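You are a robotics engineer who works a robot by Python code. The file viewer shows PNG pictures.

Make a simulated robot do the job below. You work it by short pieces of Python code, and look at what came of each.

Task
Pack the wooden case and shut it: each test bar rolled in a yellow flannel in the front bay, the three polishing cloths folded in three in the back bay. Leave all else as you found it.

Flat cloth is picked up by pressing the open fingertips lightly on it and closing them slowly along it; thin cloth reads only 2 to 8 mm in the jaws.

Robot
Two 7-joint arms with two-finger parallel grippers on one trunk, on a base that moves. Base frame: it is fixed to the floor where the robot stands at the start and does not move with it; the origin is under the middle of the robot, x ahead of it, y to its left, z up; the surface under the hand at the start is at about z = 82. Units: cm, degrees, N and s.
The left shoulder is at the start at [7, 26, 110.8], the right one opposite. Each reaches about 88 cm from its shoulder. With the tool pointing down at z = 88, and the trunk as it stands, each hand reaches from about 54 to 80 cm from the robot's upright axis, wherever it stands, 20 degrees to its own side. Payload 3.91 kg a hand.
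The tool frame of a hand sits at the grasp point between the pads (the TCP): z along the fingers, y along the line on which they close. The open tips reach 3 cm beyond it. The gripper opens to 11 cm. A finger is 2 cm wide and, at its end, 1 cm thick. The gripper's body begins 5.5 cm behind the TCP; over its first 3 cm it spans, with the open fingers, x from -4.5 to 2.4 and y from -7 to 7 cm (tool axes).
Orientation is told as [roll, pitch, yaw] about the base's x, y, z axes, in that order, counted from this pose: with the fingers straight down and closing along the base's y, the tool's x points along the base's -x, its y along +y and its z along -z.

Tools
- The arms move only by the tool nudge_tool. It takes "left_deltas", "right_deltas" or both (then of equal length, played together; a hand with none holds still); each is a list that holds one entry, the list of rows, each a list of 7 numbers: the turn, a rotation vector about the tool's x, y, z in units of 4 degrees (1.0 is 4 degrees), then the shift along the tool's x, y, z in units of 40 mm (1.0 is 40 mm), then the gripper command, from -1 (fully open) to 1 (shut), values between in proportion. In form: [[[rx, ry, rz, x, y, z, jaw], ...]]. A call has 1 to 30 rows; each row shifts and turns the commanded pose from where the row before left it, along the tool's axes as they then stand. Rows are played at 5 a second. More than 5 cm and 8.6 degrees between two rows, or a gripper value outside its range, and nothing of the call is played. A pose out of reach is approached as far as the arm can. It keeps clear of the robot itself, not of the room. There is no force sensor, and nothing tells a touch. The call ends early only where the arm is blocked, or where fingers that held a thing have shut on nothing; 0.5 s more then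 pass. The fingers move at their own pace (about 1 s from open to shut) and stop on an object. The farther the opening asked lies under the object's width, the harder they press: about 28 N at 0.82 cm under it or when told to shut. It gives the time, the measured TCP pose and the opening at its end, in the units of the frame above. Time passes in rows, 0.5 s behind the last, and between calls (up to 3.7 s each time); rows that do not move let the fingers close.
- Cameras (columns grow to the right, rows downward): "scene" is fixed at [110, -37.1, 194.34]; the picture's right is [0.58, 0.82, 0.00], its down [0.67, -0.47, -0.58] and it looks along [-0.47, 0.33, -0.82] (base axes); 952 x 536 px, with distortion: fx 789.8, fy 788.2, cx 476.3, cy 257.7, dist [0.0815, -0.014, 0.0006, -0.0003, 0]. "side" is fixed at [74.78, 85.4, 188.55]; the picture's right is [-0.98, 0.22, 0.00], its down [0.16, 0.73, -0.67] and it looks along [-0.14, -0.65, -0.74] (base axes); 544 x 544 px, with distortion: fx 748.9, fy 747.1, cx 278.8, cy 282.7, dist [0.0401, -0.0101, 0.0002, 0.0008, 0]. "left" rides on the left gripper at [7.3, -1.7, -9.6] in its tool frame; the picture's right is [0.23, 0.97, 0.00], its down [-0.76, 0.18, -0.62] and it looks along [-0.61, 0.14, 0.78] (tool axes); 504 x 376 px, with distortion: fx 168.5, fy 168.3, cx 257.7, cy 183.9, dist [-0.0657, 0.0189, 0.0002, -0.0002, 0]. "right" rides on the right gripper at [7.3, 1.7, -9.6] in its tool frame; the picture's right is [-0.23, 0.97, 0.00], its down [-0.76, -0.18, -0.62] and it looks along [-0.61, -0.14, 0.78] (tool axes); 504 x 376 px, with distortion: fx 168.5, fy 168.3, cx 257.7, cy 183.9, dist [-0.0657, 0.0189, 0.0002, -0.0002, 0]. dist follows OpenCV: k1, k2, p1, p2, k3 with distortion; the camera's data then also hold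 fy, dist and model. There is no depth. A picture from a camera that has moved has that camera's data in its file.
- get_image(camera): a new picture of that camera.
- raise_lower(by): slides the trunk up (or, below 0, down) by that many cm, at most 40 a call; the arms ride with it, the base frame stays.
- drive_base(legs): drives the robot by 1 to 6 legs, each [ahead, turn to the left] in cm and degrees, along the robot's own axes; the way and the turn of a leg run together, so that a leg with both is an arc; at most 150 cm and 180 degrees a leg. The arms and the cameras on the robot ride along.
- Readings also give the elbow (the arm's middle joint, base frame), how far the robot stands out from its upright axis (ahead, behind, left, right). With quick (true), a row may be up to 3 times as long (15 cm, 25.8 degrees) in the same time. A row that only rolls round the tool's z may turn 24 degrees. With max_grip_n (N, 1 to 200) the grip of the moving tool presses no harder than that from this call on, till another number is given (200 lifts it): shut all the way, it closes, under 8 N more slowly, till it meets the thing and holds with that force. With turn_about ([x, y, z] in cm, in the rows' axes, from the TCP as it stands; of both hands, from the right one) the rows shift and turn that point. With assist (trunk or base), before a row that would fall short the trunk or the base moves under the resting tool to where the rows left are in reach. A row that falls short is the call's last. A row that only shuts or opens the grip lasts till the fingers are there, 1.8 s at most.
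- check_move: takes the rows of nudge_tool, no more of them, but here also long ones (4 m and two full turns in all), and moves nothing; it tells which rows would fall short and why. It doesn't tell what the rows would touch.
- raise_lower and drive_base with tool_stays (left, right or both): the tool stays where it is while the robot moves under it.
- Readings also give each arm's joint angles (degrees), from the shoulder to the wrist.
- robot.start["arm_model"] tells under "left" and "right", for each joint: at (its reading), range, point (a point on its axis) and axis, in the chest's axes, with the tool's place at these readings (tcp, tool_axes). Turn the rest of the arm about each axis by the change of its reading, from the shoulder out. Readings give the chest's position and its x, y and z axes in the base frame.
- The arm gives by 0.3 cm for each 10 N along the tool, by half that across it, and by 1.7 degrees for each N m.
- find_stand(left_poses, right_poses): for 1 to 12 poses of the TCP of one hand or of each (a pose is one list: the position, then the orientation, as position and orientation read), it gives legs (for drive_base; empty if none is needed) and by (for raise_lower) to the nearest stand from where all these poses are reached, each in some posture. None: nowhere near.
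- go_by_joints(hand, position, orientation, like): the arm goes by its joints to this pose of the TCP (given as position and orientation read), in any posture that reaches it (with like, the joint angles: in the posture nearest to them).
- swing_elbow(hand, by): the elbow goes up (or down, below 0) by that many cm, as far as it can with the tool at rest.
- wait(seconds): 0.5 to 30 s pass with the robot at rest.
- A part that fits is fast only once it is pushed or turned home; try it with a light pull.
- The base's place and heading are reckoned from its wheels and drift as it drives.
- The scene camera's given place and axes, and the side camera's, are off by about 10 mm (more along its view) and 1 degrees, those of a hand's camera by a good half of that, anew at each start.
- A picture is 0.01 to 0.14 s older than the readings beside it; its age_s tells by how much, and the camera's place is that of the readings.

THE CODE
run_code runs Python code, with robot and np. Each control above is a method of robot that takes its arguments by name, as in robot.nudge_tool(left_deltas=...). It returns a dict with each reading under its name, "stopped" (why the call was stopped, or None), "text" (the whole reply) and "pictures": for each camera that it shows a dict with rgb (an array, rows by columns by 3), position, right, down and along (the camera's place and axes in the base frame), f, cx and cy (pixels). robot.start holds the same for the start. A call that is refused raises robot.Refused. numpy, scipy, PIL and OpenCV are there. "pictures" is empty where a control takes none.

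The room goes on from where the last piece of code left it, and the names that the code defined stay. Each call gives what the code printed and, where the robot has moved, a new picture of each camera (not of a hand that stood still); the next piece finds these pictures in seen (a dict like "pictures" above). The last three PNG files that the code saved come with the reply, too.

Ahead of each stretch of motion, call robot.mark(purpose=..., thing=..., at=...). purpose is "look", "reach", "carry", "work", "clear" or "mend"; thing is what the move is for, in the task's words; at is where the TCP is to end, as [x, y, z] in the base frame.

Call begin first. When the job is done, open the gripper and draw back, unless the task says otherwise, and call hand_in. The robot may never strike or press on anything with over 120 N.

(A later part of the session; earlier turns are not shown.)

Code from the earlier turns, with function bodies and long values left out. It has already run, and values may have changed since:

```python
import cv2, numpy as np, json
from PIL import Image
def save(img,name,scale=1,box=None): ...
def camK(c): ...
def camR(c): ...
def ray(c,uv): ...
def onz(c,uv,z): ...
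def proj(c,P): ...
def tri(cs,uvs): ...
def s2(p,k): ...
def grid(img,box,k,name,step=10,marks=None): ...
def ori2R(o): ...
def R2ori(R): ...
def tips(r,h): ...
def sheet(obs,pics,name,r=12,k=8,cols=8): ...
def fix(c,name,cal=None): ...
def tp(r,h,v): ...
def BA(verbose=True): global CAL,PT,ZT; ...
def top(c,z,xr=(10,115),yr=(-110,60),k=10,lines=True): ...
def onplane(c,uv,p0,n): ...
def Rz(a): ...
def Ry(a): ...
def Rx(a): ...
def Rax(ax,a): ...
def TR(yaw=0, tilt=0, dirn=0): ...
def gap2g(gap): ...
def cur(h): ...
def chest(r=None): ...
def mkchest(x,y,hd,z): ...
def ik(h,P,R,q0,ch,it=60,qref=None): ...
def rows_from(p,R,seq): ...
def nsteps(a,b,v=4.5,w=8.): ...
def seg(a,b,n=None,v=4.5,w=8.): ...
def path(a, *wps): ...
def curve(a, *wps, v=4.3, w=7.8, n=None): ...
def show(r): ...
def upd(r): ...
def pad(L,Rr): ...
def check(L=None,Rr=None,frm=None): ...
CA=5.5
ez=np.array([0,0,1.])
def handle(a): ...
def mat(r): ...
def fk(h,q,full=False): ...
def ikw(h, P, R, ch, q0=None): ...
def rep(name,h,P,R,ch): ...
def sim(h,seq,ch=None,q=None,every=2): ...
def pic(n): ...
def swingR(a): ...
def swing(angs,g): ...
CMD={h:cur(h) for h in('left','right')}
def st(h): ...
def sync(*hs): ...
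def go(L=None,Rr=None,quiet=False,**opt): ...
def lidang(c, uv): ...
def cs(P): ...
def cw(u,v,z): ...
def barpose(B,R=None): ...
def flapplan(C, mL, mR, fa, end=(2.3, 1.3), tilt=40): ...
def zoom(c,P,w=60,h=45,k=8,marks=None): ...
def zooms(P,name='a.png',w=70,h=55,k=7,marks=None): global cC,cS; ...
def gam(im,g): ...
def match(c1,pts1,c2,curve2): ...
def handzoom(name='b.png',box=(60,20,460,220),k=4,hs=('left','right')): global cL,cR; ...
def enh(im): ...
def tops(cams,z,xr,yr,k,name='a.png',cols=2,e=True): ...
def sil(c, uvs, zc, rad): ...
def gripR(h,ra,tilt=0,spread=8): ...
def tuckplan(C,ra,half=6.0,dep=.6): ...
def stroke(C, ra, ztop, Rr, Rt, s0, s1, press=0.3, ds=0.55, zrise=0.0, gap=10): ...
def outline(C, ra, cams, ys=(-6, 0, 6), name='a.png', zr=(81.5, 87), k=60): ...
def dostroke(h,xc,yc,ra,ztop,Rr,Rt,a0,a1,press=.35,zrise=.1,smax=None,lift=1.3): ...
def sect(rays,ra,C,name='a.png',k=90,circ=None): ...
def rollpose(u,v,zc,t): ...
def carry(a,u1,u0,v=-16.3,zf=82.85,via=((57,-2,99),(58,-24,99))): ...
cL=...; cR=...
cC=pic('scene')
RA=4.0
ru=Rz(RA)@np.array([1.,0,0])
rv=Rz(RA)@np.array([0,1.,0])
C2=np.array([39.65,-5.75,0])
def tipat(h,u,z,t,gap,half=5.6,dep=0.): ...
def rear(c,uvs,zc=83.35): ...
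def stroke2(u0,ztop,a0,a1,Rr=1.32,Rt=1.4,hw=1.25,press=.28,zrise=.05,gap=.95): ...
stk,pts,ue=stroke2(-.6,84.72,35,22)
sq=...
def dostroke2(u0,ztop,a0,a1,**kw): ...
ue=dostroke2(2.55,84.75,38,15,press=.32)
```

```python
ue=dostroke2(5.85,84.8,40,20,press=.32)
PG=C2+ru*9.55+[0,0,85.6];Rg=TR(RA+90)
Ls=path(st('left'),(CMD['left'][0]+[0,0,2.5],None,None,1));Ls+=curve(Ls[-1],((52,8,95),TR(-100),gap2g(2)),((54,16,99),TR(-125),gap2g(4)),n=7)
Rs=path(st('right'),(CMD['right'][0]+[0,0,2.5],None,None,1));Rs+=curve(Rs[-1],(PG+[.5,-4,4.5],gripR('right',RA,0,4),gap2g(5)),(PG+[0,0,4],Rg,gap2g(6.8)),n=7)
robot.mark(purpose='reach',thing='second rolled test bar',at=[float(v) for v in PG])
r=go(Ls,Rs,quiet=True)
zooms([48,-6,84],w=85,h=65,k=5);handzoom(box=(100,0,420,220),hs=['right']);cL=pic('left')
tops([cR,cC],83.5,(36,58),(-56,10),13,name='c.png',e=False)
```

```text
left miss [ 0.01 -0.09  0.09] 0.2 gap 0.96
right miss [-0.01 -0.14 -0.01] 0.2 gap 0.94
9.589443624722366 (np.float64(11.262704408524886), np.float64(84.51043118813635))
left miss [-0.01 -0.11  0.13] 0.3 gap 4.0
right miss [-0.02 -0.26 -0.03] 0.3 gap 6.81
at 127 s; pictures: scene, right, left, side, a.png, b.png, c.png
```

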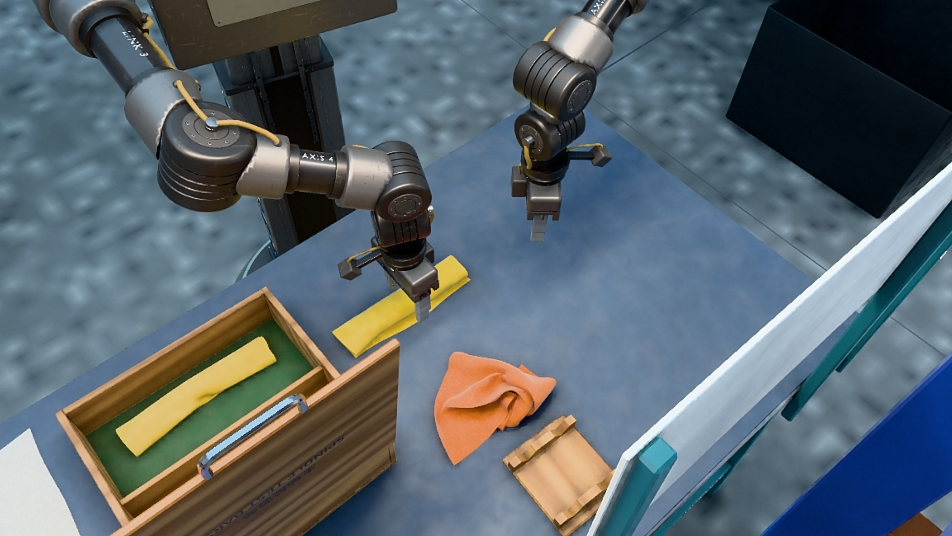

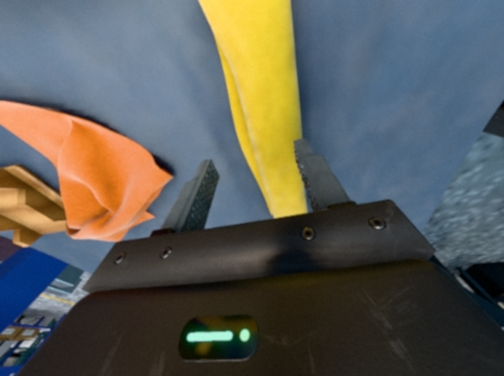

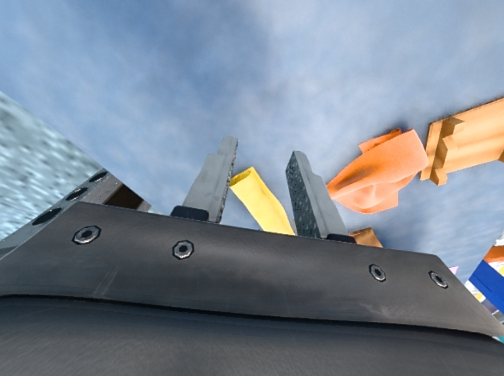

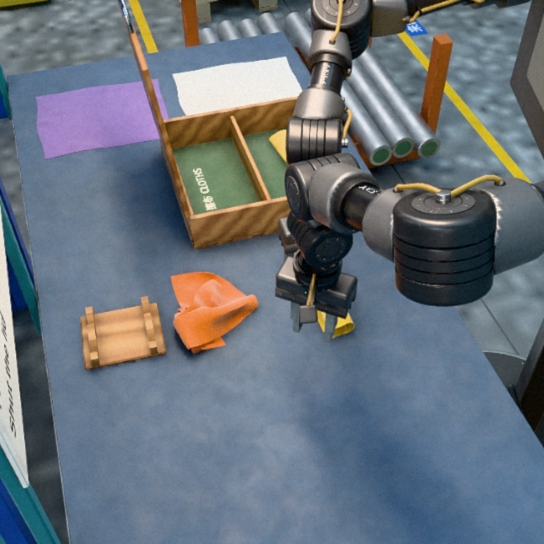

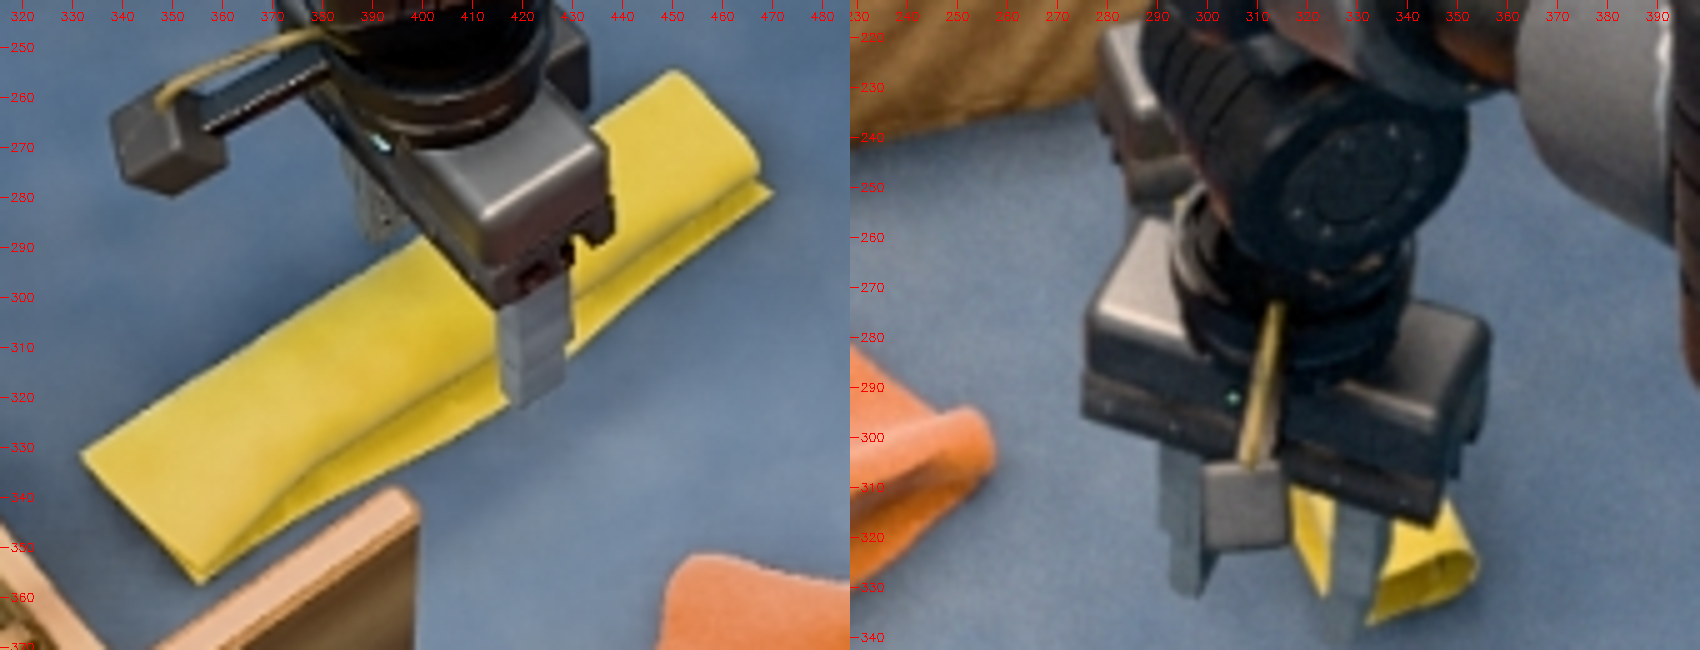

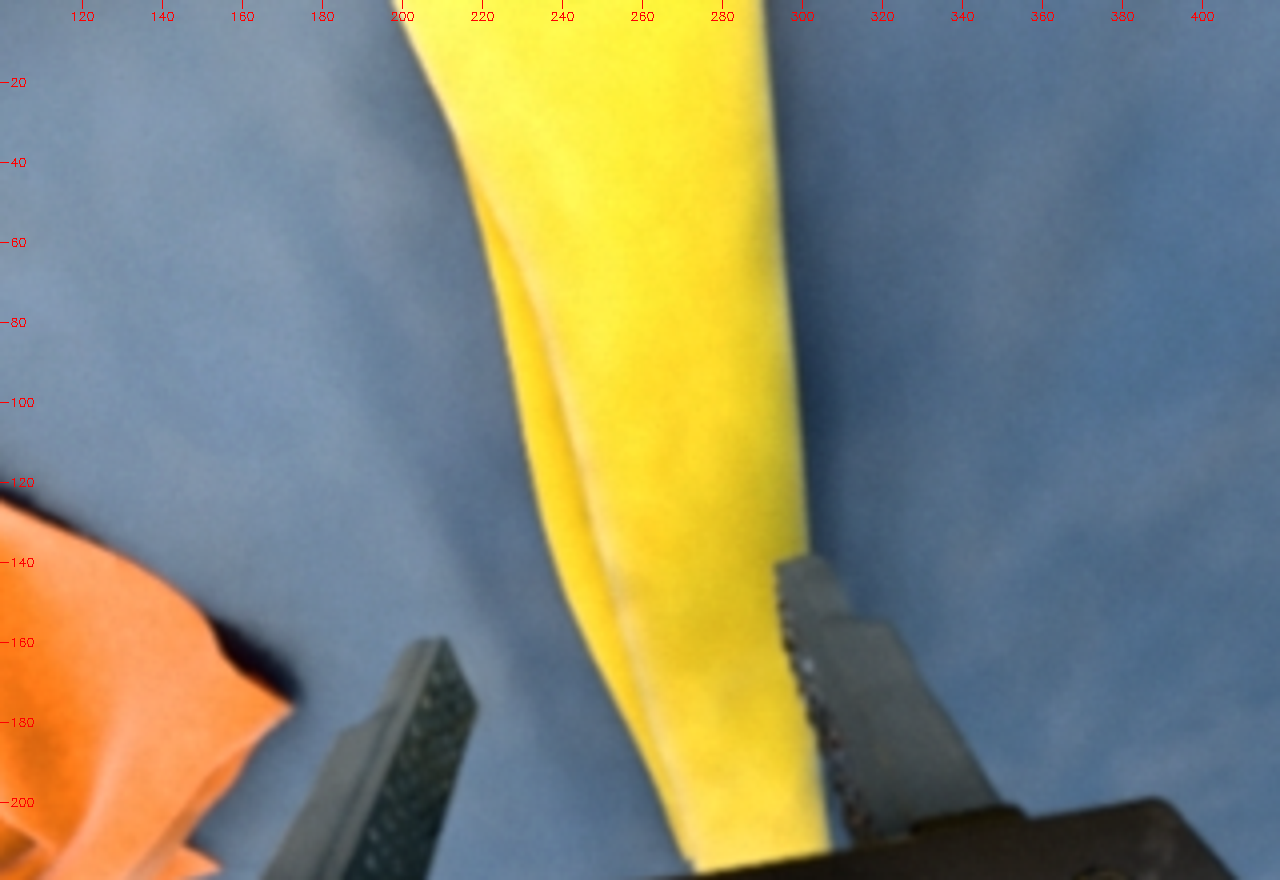

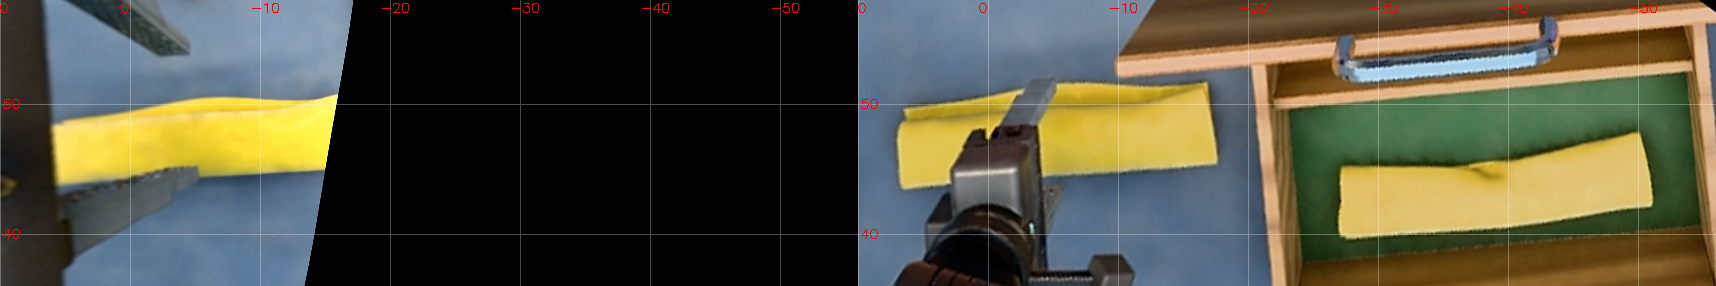

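```python
def ctr(u,z,gap): return (C2+ru*u+rv*.2+ez*(z+3),Rg,gap2g(gap))
Rs=[ctr(8.5,86.6,4.5),ctr(7.2,86.5,2.2),ctr(6.2,86.0,.5),ctr(6.1,85.2,.5),ctr(6.1,84.42,.5)]+[ctr(u,84.45,.5) for u in(7.0,8.0,9.0,10.0,10.9)]
robot.mark(purpose='work',thing='second test bar, rolling it in its flannel',at=[float(v) for v in Rs[-1][0]])
r=go(None,Rs,quiet=True)
zooms([49,-6,84],w=85,h=65,k=5);handzoom(box=(100,0,420,220),hs=['right'])
tops([cR,cC],83.5,(40,58),(-22,10),25,name='c.png',e=False)
```

```text
right miss [ 0.   -0.18  0.35] 0.4 gap 0.52
at 129 s; pictures: scene, right, side, a.png, b.png, c.png
```

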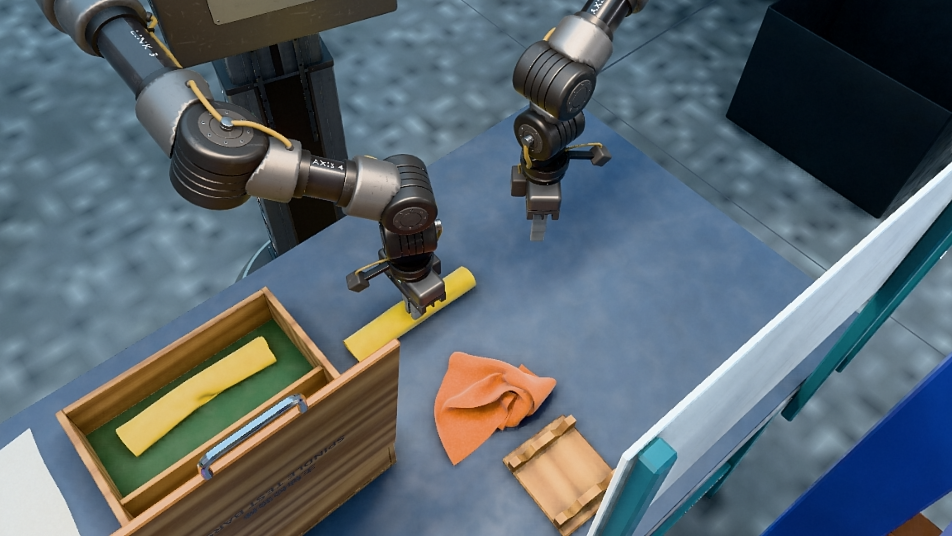

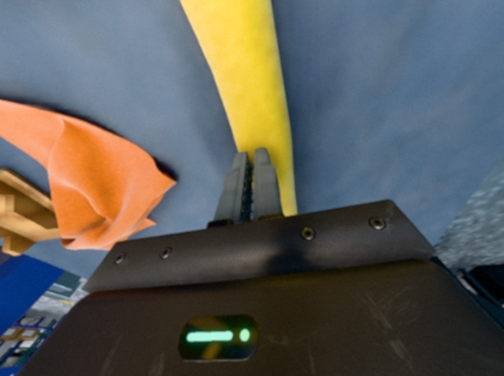

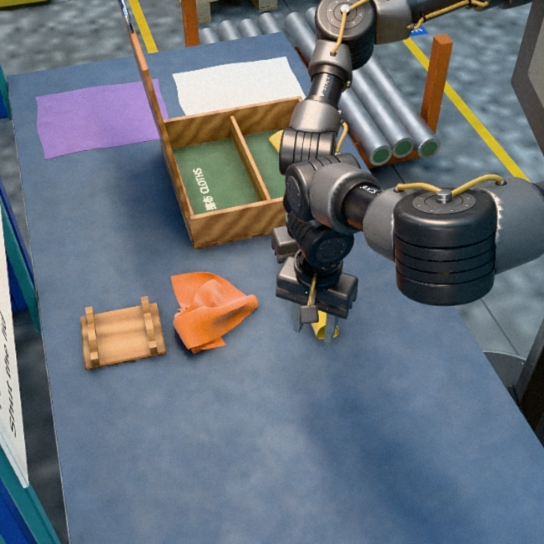

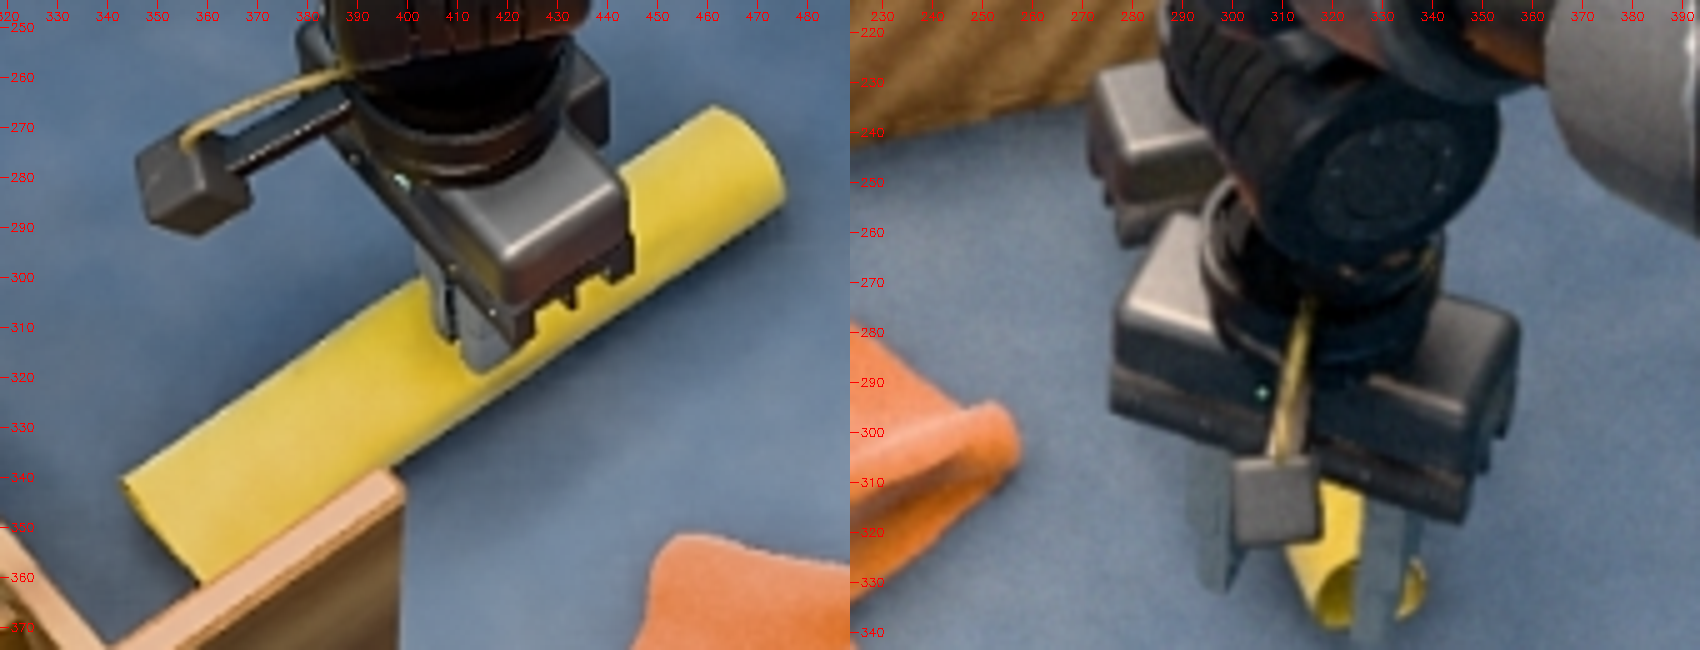

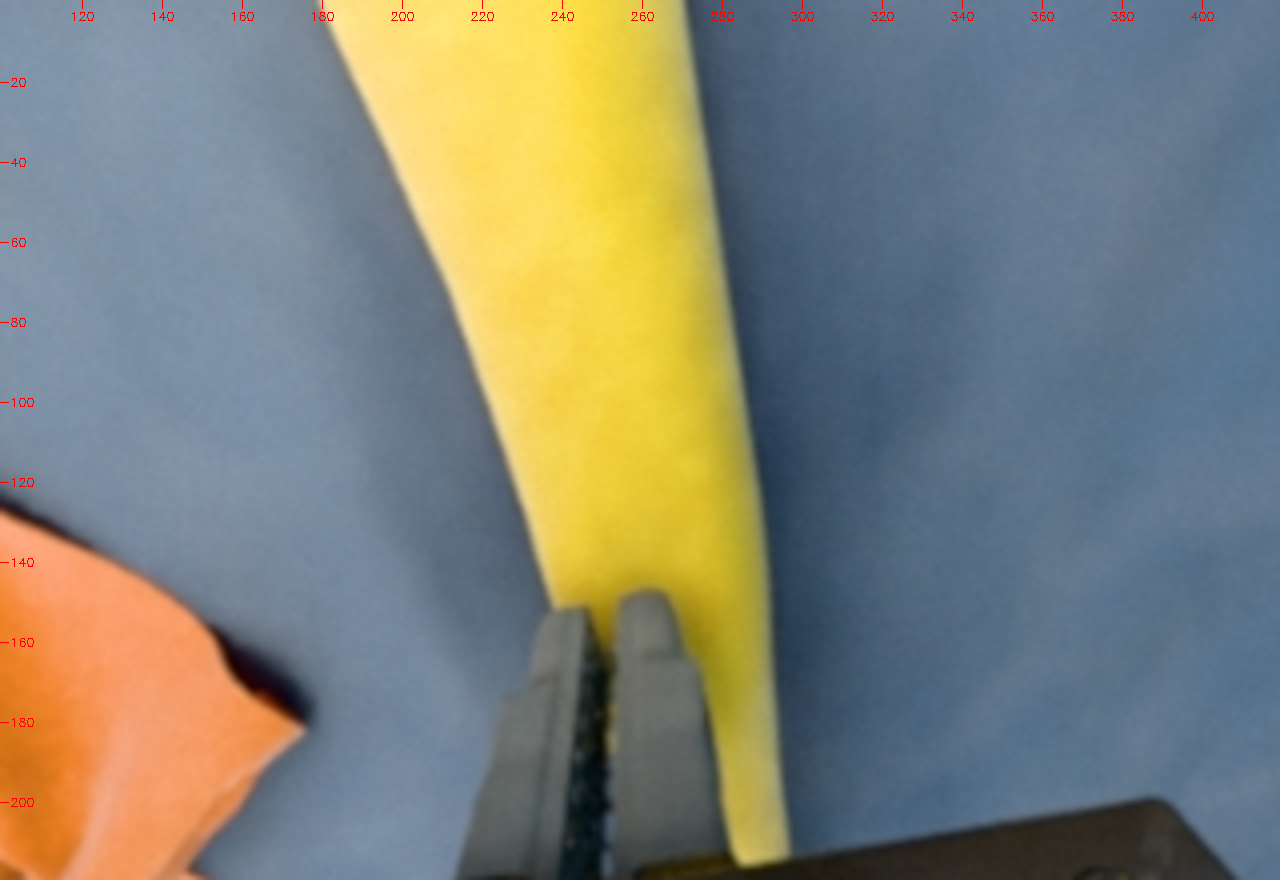

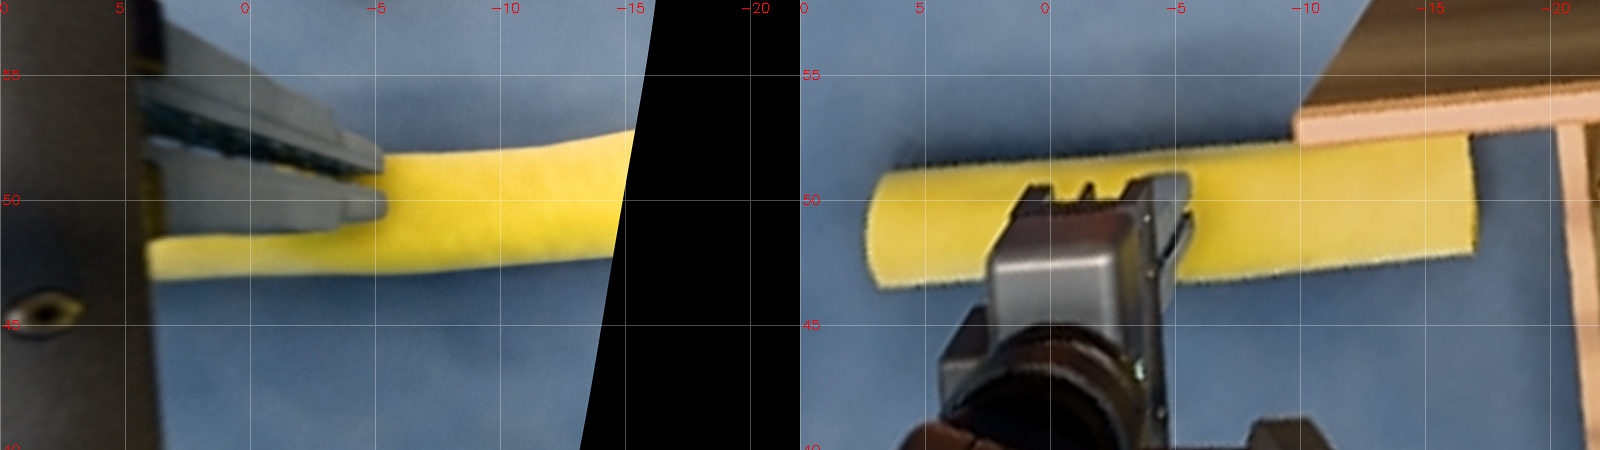

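```python
Rs=[ctr(10.8,85.7,2.0),ctr(10.3,86.2,6.4),ctr(10.1,86.1,6.4),ctr(10.1,84.4,6.4),ctr(10.15,82.6,6.4),ctr(10.2,82.6,0)]
Rs[-1]=(Rs[-2][0],Rg,1.)
robot.mark(purpose='reach',thing='second rolled test bar',at=[float(v) for v in Rs[-1][0]])
r=go(None,Rs,quiet=True)
def rollpose(u,v,zc,t): 
    R=TR(CA+90,t,CA);return cw(u,v,zc)-2.05*R[:,2],R
a=st('right');zf=83.05;v=-16.3
cs2=path(a,(a[0]+[0,0,1.5],None,None,1))
cs2+=curve(cs2[-1],(a[0]+[0,-1,9],a[1],1),(cw(12.5,2,99.5),TR(CA+90,6,CA),1),(rollpose(12.8,v+2.5,97.5,11)[0],TR(CA+90,11,CA),1),(*rollpose(13.0,v,zf+5.6,12),1))
ls2=[(*rollpose(13.0-1.4*a_,v,zf+z,t),1) for a_,z,t in((0,4.4,12),(.2,3.5,10),(.5,2.7,7),(.8,2.0,3),(1,1.42,0))]
c=check(None,cs2+ls2)
if r['right_finger_gap']>2.3 and 'every row' in c['text']:
    robot.mark(purpose='carry',thing='second rolled test bar',at=[float(v) for v in ls2[-1][0]])
    r=go(None,cs2)
zooms(cs2[-1][0]+[0,0,-3],w=110,h=80,k=4);handzoom(hs=['right'],box=(60,0,460,220))
```

```text
right miss [-0.   -0.2  -0.01] 0.1 gap 2.7
every row is in reach
left [54.0, 15.89, 99.06] [0.3, 0.0, -125.0] gap 4.0 q [98.0, 32.0, -114.3, 104.7, -68.8, 1.4, 45.6] elb [46.8, 36.8, 134.1]
right [50.39, -38.4, 90.59] [-11.9, 0.1, 95.6] gap 2.68 q [87.0, 39.3, -115.7, 94.6, -53.4, -12.1, 38.7] elb [29.9, -53.2, 127.71]
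t 135.9 base [-0.26, 0.19, -9.2] chest [0.1, -0.04, 130.66] stopped None
right miss [-0.04 -0.17 -0.07] 0.2 gap 2.68
at 136 s; pictures: scene, right, side, a.png, b.png
```

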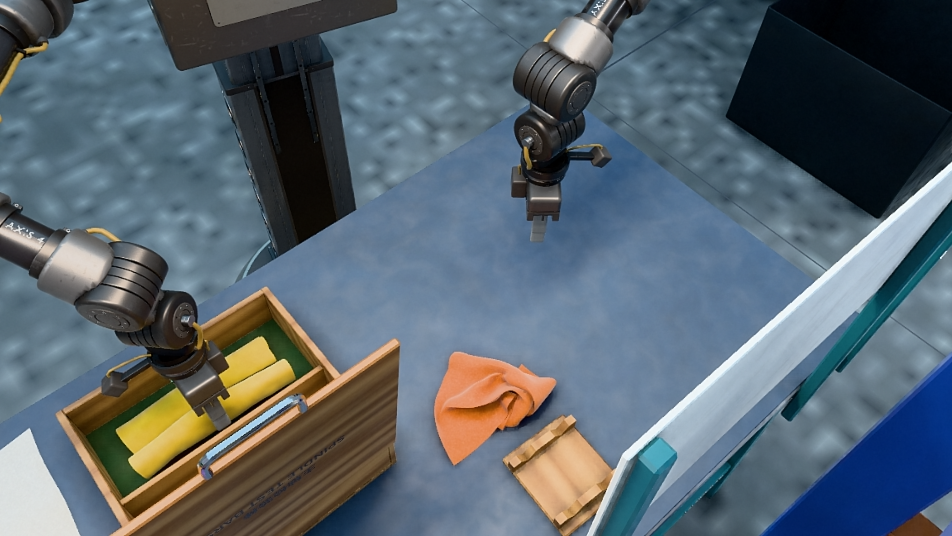

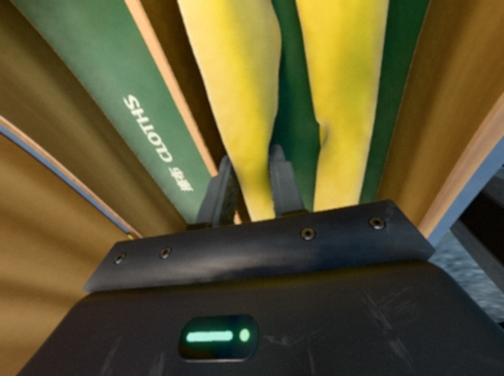

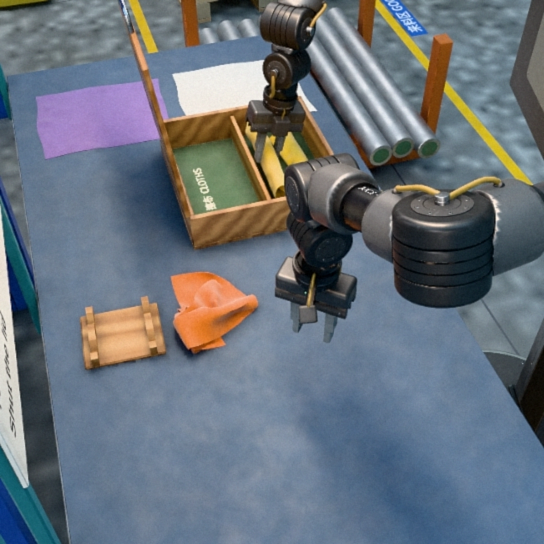

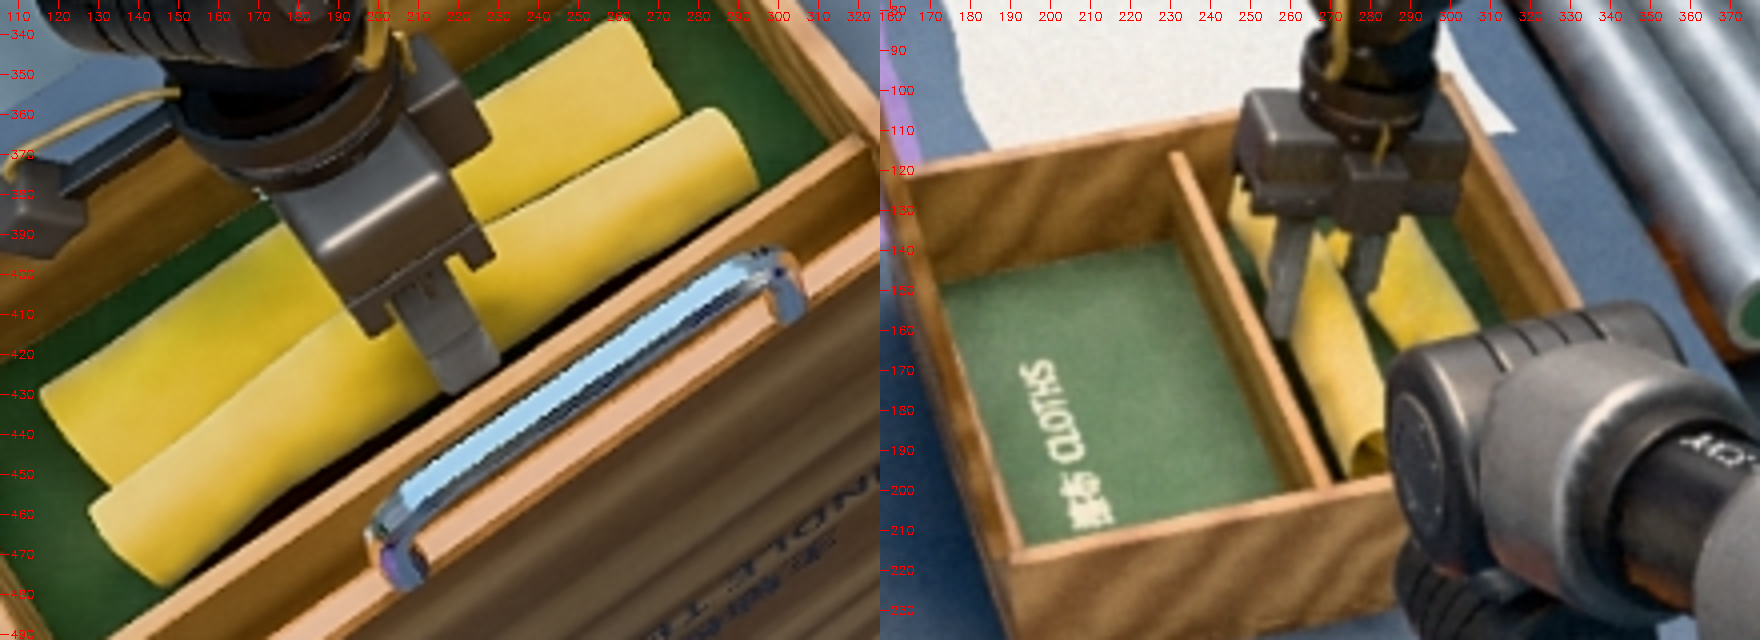

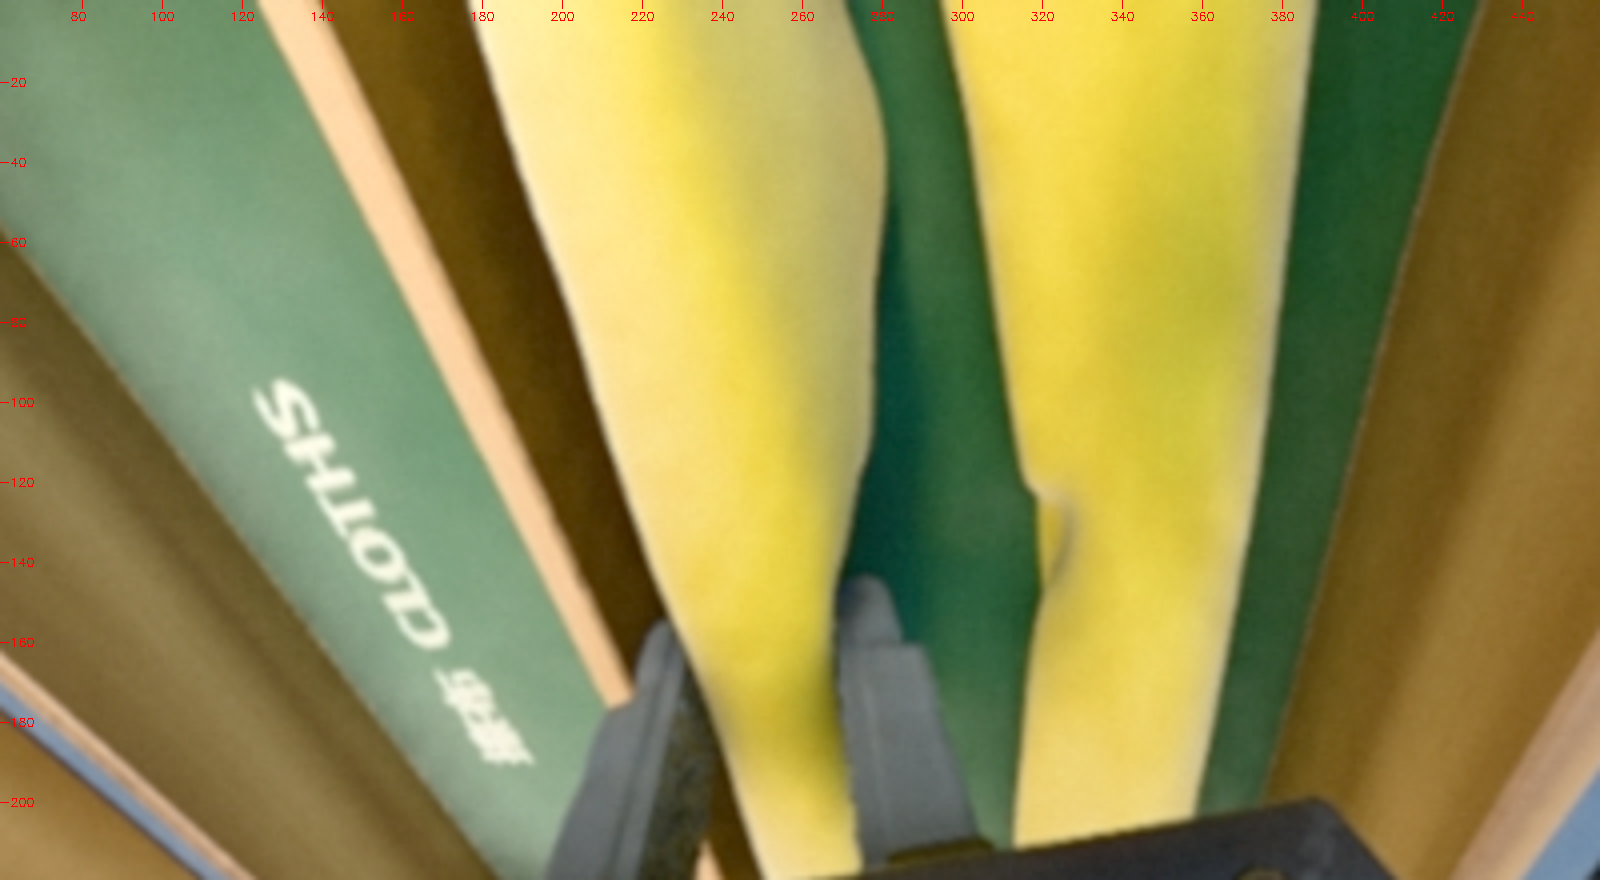

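```python
for z in(87.5,86.5,85.5): print(z,cs(onz(cR,[(273,5),(281,35),(278,90),(270,135)],z))[:,:2].tolist())
print('roll1 front',cs(onz(cR,[(296,5),(305,70),(315,118),(316,170),(313,205)],83.8))[:,:2])
print('roll1 rear',cs(onz(cR,[(387,5),(379,70),(372,130),(361,190)],84.6))[:,:2])
print('divider top',cs(onz(cR,[(143,0),(180,92),(217,170)],89.4))[:,:2],'front wall',cs(onz(cR,[(430,0),(402,100),(378,190)],83.05))[:,:2])
```

```text
87.5 [[9.777719292898562, -25.319765295525716], [9.573978090841472, -24.07844611378799], [10.19123300585923, -21.43363470045536], [11.289162170600513, -18.523835711403756]]
86.5 [[9.884807595161943, -25.475464276211927], [9.663715945528812, -24.1284352862939], [10.333535825001178, -21.25839372161128], [11.524963811888977, -18.10079843850317]]
85.5 [[9.991895897425332, -25.631163256898134], [9.753453800216148, -24.178424458799814], [10.475838644143128, -21.083152742767197], [11.76076545317744, -17.67776116560258]]
roll1 front [[  8.74 -25.51]
 [  8.46 -21.78]
 [  7.9  -17.97]
 [  7.99 -12.35]
 [  8.47  -6.87]]
roll1 rear [[  3.81 -24.08]
 [  3.64 -20.91]
 [  3.46 -16.59]
 [  3.49  -9.92]]
divider top [[ 15.39 -26.8 ]
 [ 15.68 -22.88]
 [ 15.6  -17.07]] front wall [[  1.14 -23.69]
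 [  1.09 -18.16]
 [  1.15  -8.39]]
at 136 s; pictures: none, as the robot has not moved
```

```python
ls2=[(*rollpose(u,v,zf+z,t),1) for u,z,t in((12.8,5.0,18),(12.4,4.2,21),(11.9,3.4,20),(11.3,2.6,15),(10.9,1.95,8),(10.8,1.45,1))]
r=go(None,ls2)
zooms(ls2[-1][0]+[0,0,-3],w=110,h=80,k=4);handzoom(hs=['right'],box=(60,0,460,220))
```

```text
left [54.01, 15.92, 99.05] [0.3, 0.0, -125.0] gap 4.0 q [98.0, 32.0, -114.3, 104.7, -68.8, 1.3, 45.6] elb [46.8, 36.8, 134.1]
right [48.74, -38.51, 86.6] [-1.1, -0.1, 95.6] gap 2.68 q [83.1, 34.0, -116.5, 84.6, -58.3, -3.6, 36.5] elb [32.0, -50.5, 125.4]
t 137.7 base [-0.26, 0.19, -9.2] chest [0.1, -0.0, 130.66] stopped None
right miss [ 0.11 -0.11  0.05] 0.2 gap 2.68
at 138 s; pictures: scene, right, side, a.png, b.png
```

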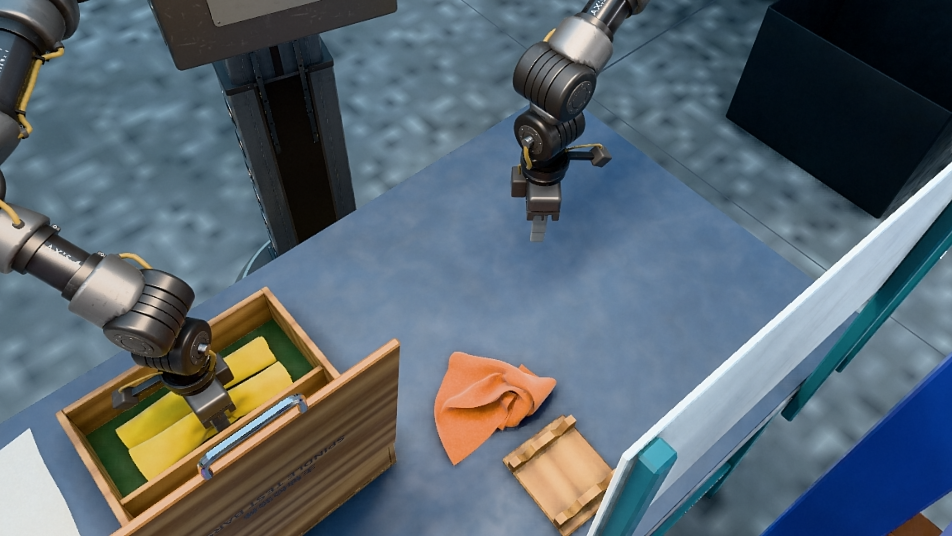

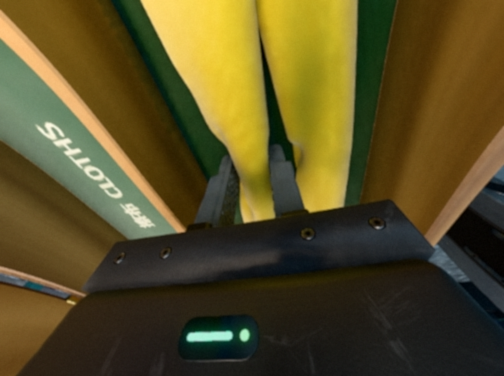

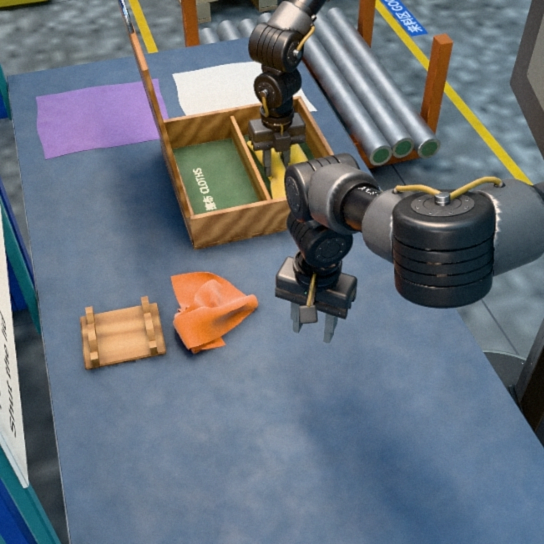

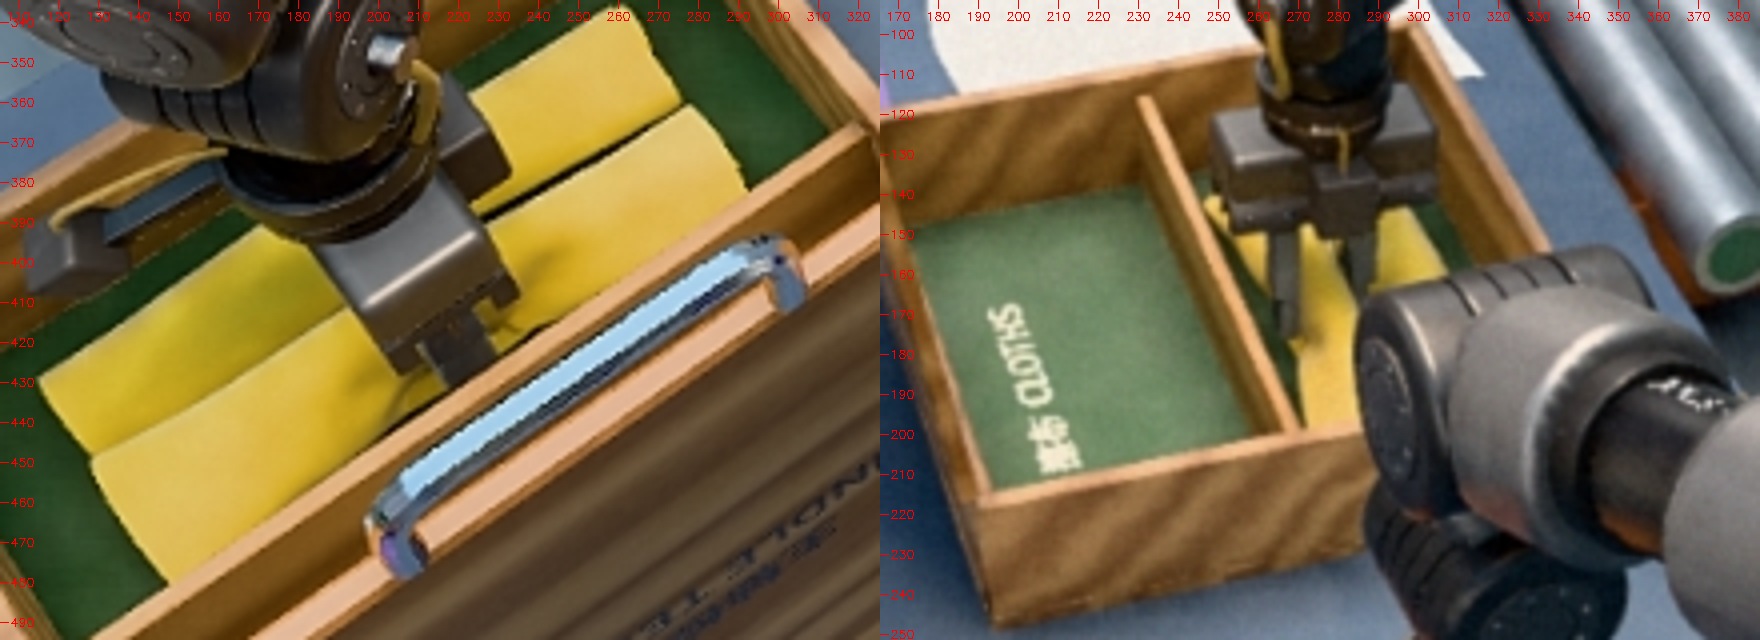

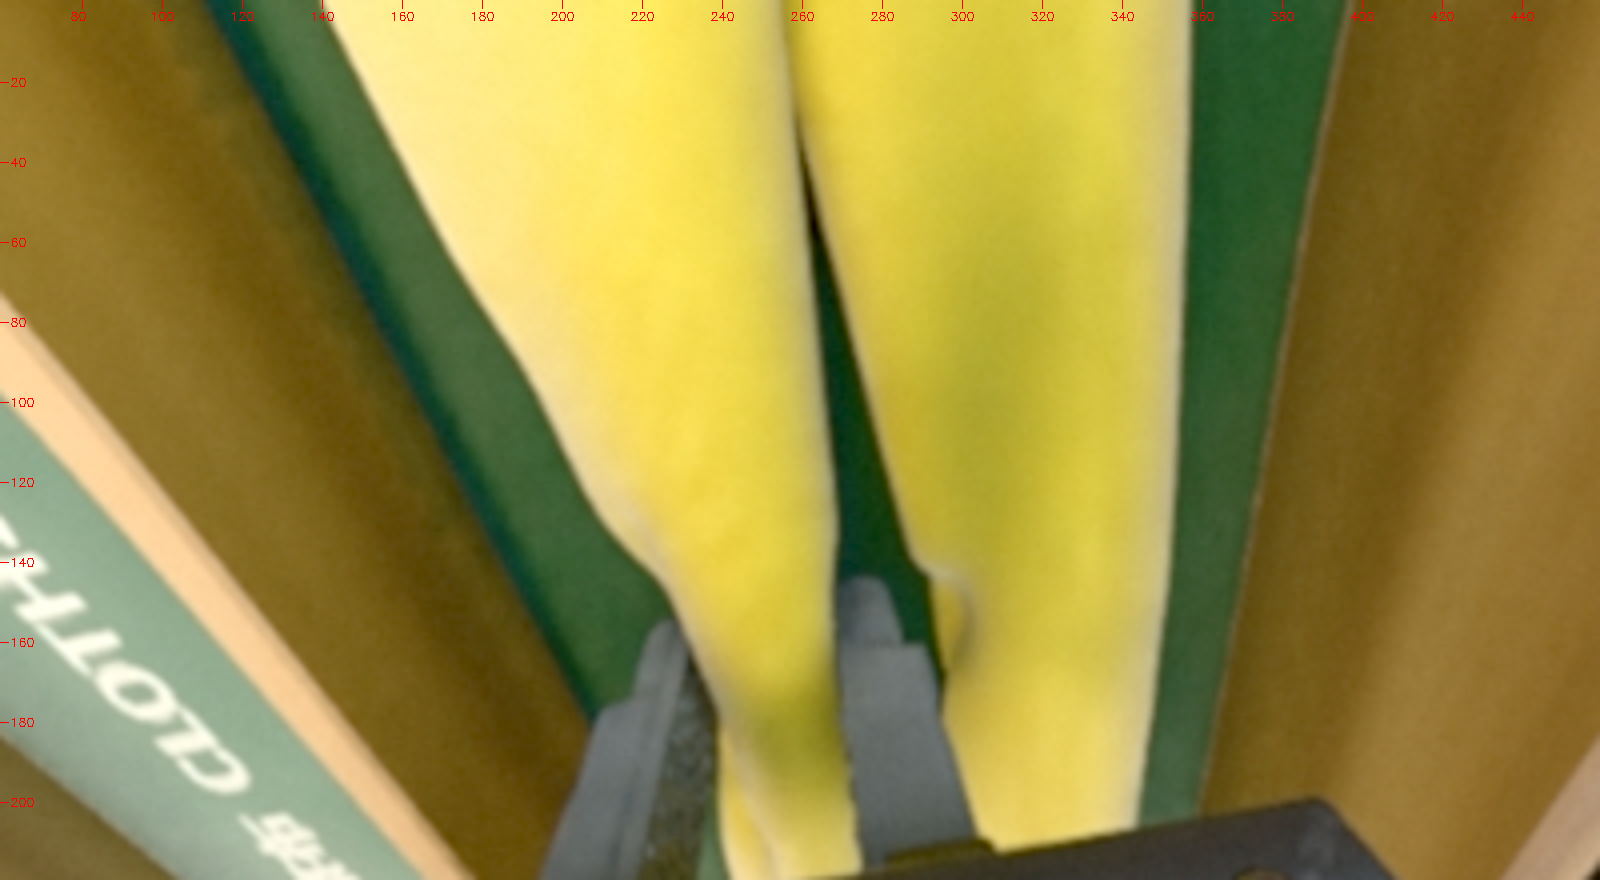

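```python
r=go(None,[(*rollpose(u,v,zf+z,t),1) for u,z,t in((11.2,1.85,0),(11.7,1.8,0),(11.8,1.38,0))],quiet=True)
P,R,_=st('right')
robot.mark(purpose='clear',thing='second rolled test bar',at=[float(v) for v in P+[0,0,11]])
r=go(None,path(st('right'),(P,None,gap2g(4.6),1)),quiet=True)
r=go(None,path(st('right'),(P+[0,0,2],None,None,1),(P+[0,0,11],None,None,2)),quiet=True)
zooms(P+[-2,0,-3],w=110,h=80,k=4);handzoom(hs=['right'],box=(60,0,460,220))
for nm,c in(('front2',[]),): pass
a=top(cR,84.3,(36,58),(-56,-22),28);Image.fromarray(a).save('c.png')
```

```text
right miss [ 0.03 -0.19  0.12] 0.2 gap 2.68
right miss [ 0.02 -0.15  0.01] 0.2 gap 4.6
right miss [ 0.05 -0.17 -0.05] 0.2 gap 4.6
at 141 s; pictures: scene, right, side, a.png, b.png, c.png
```

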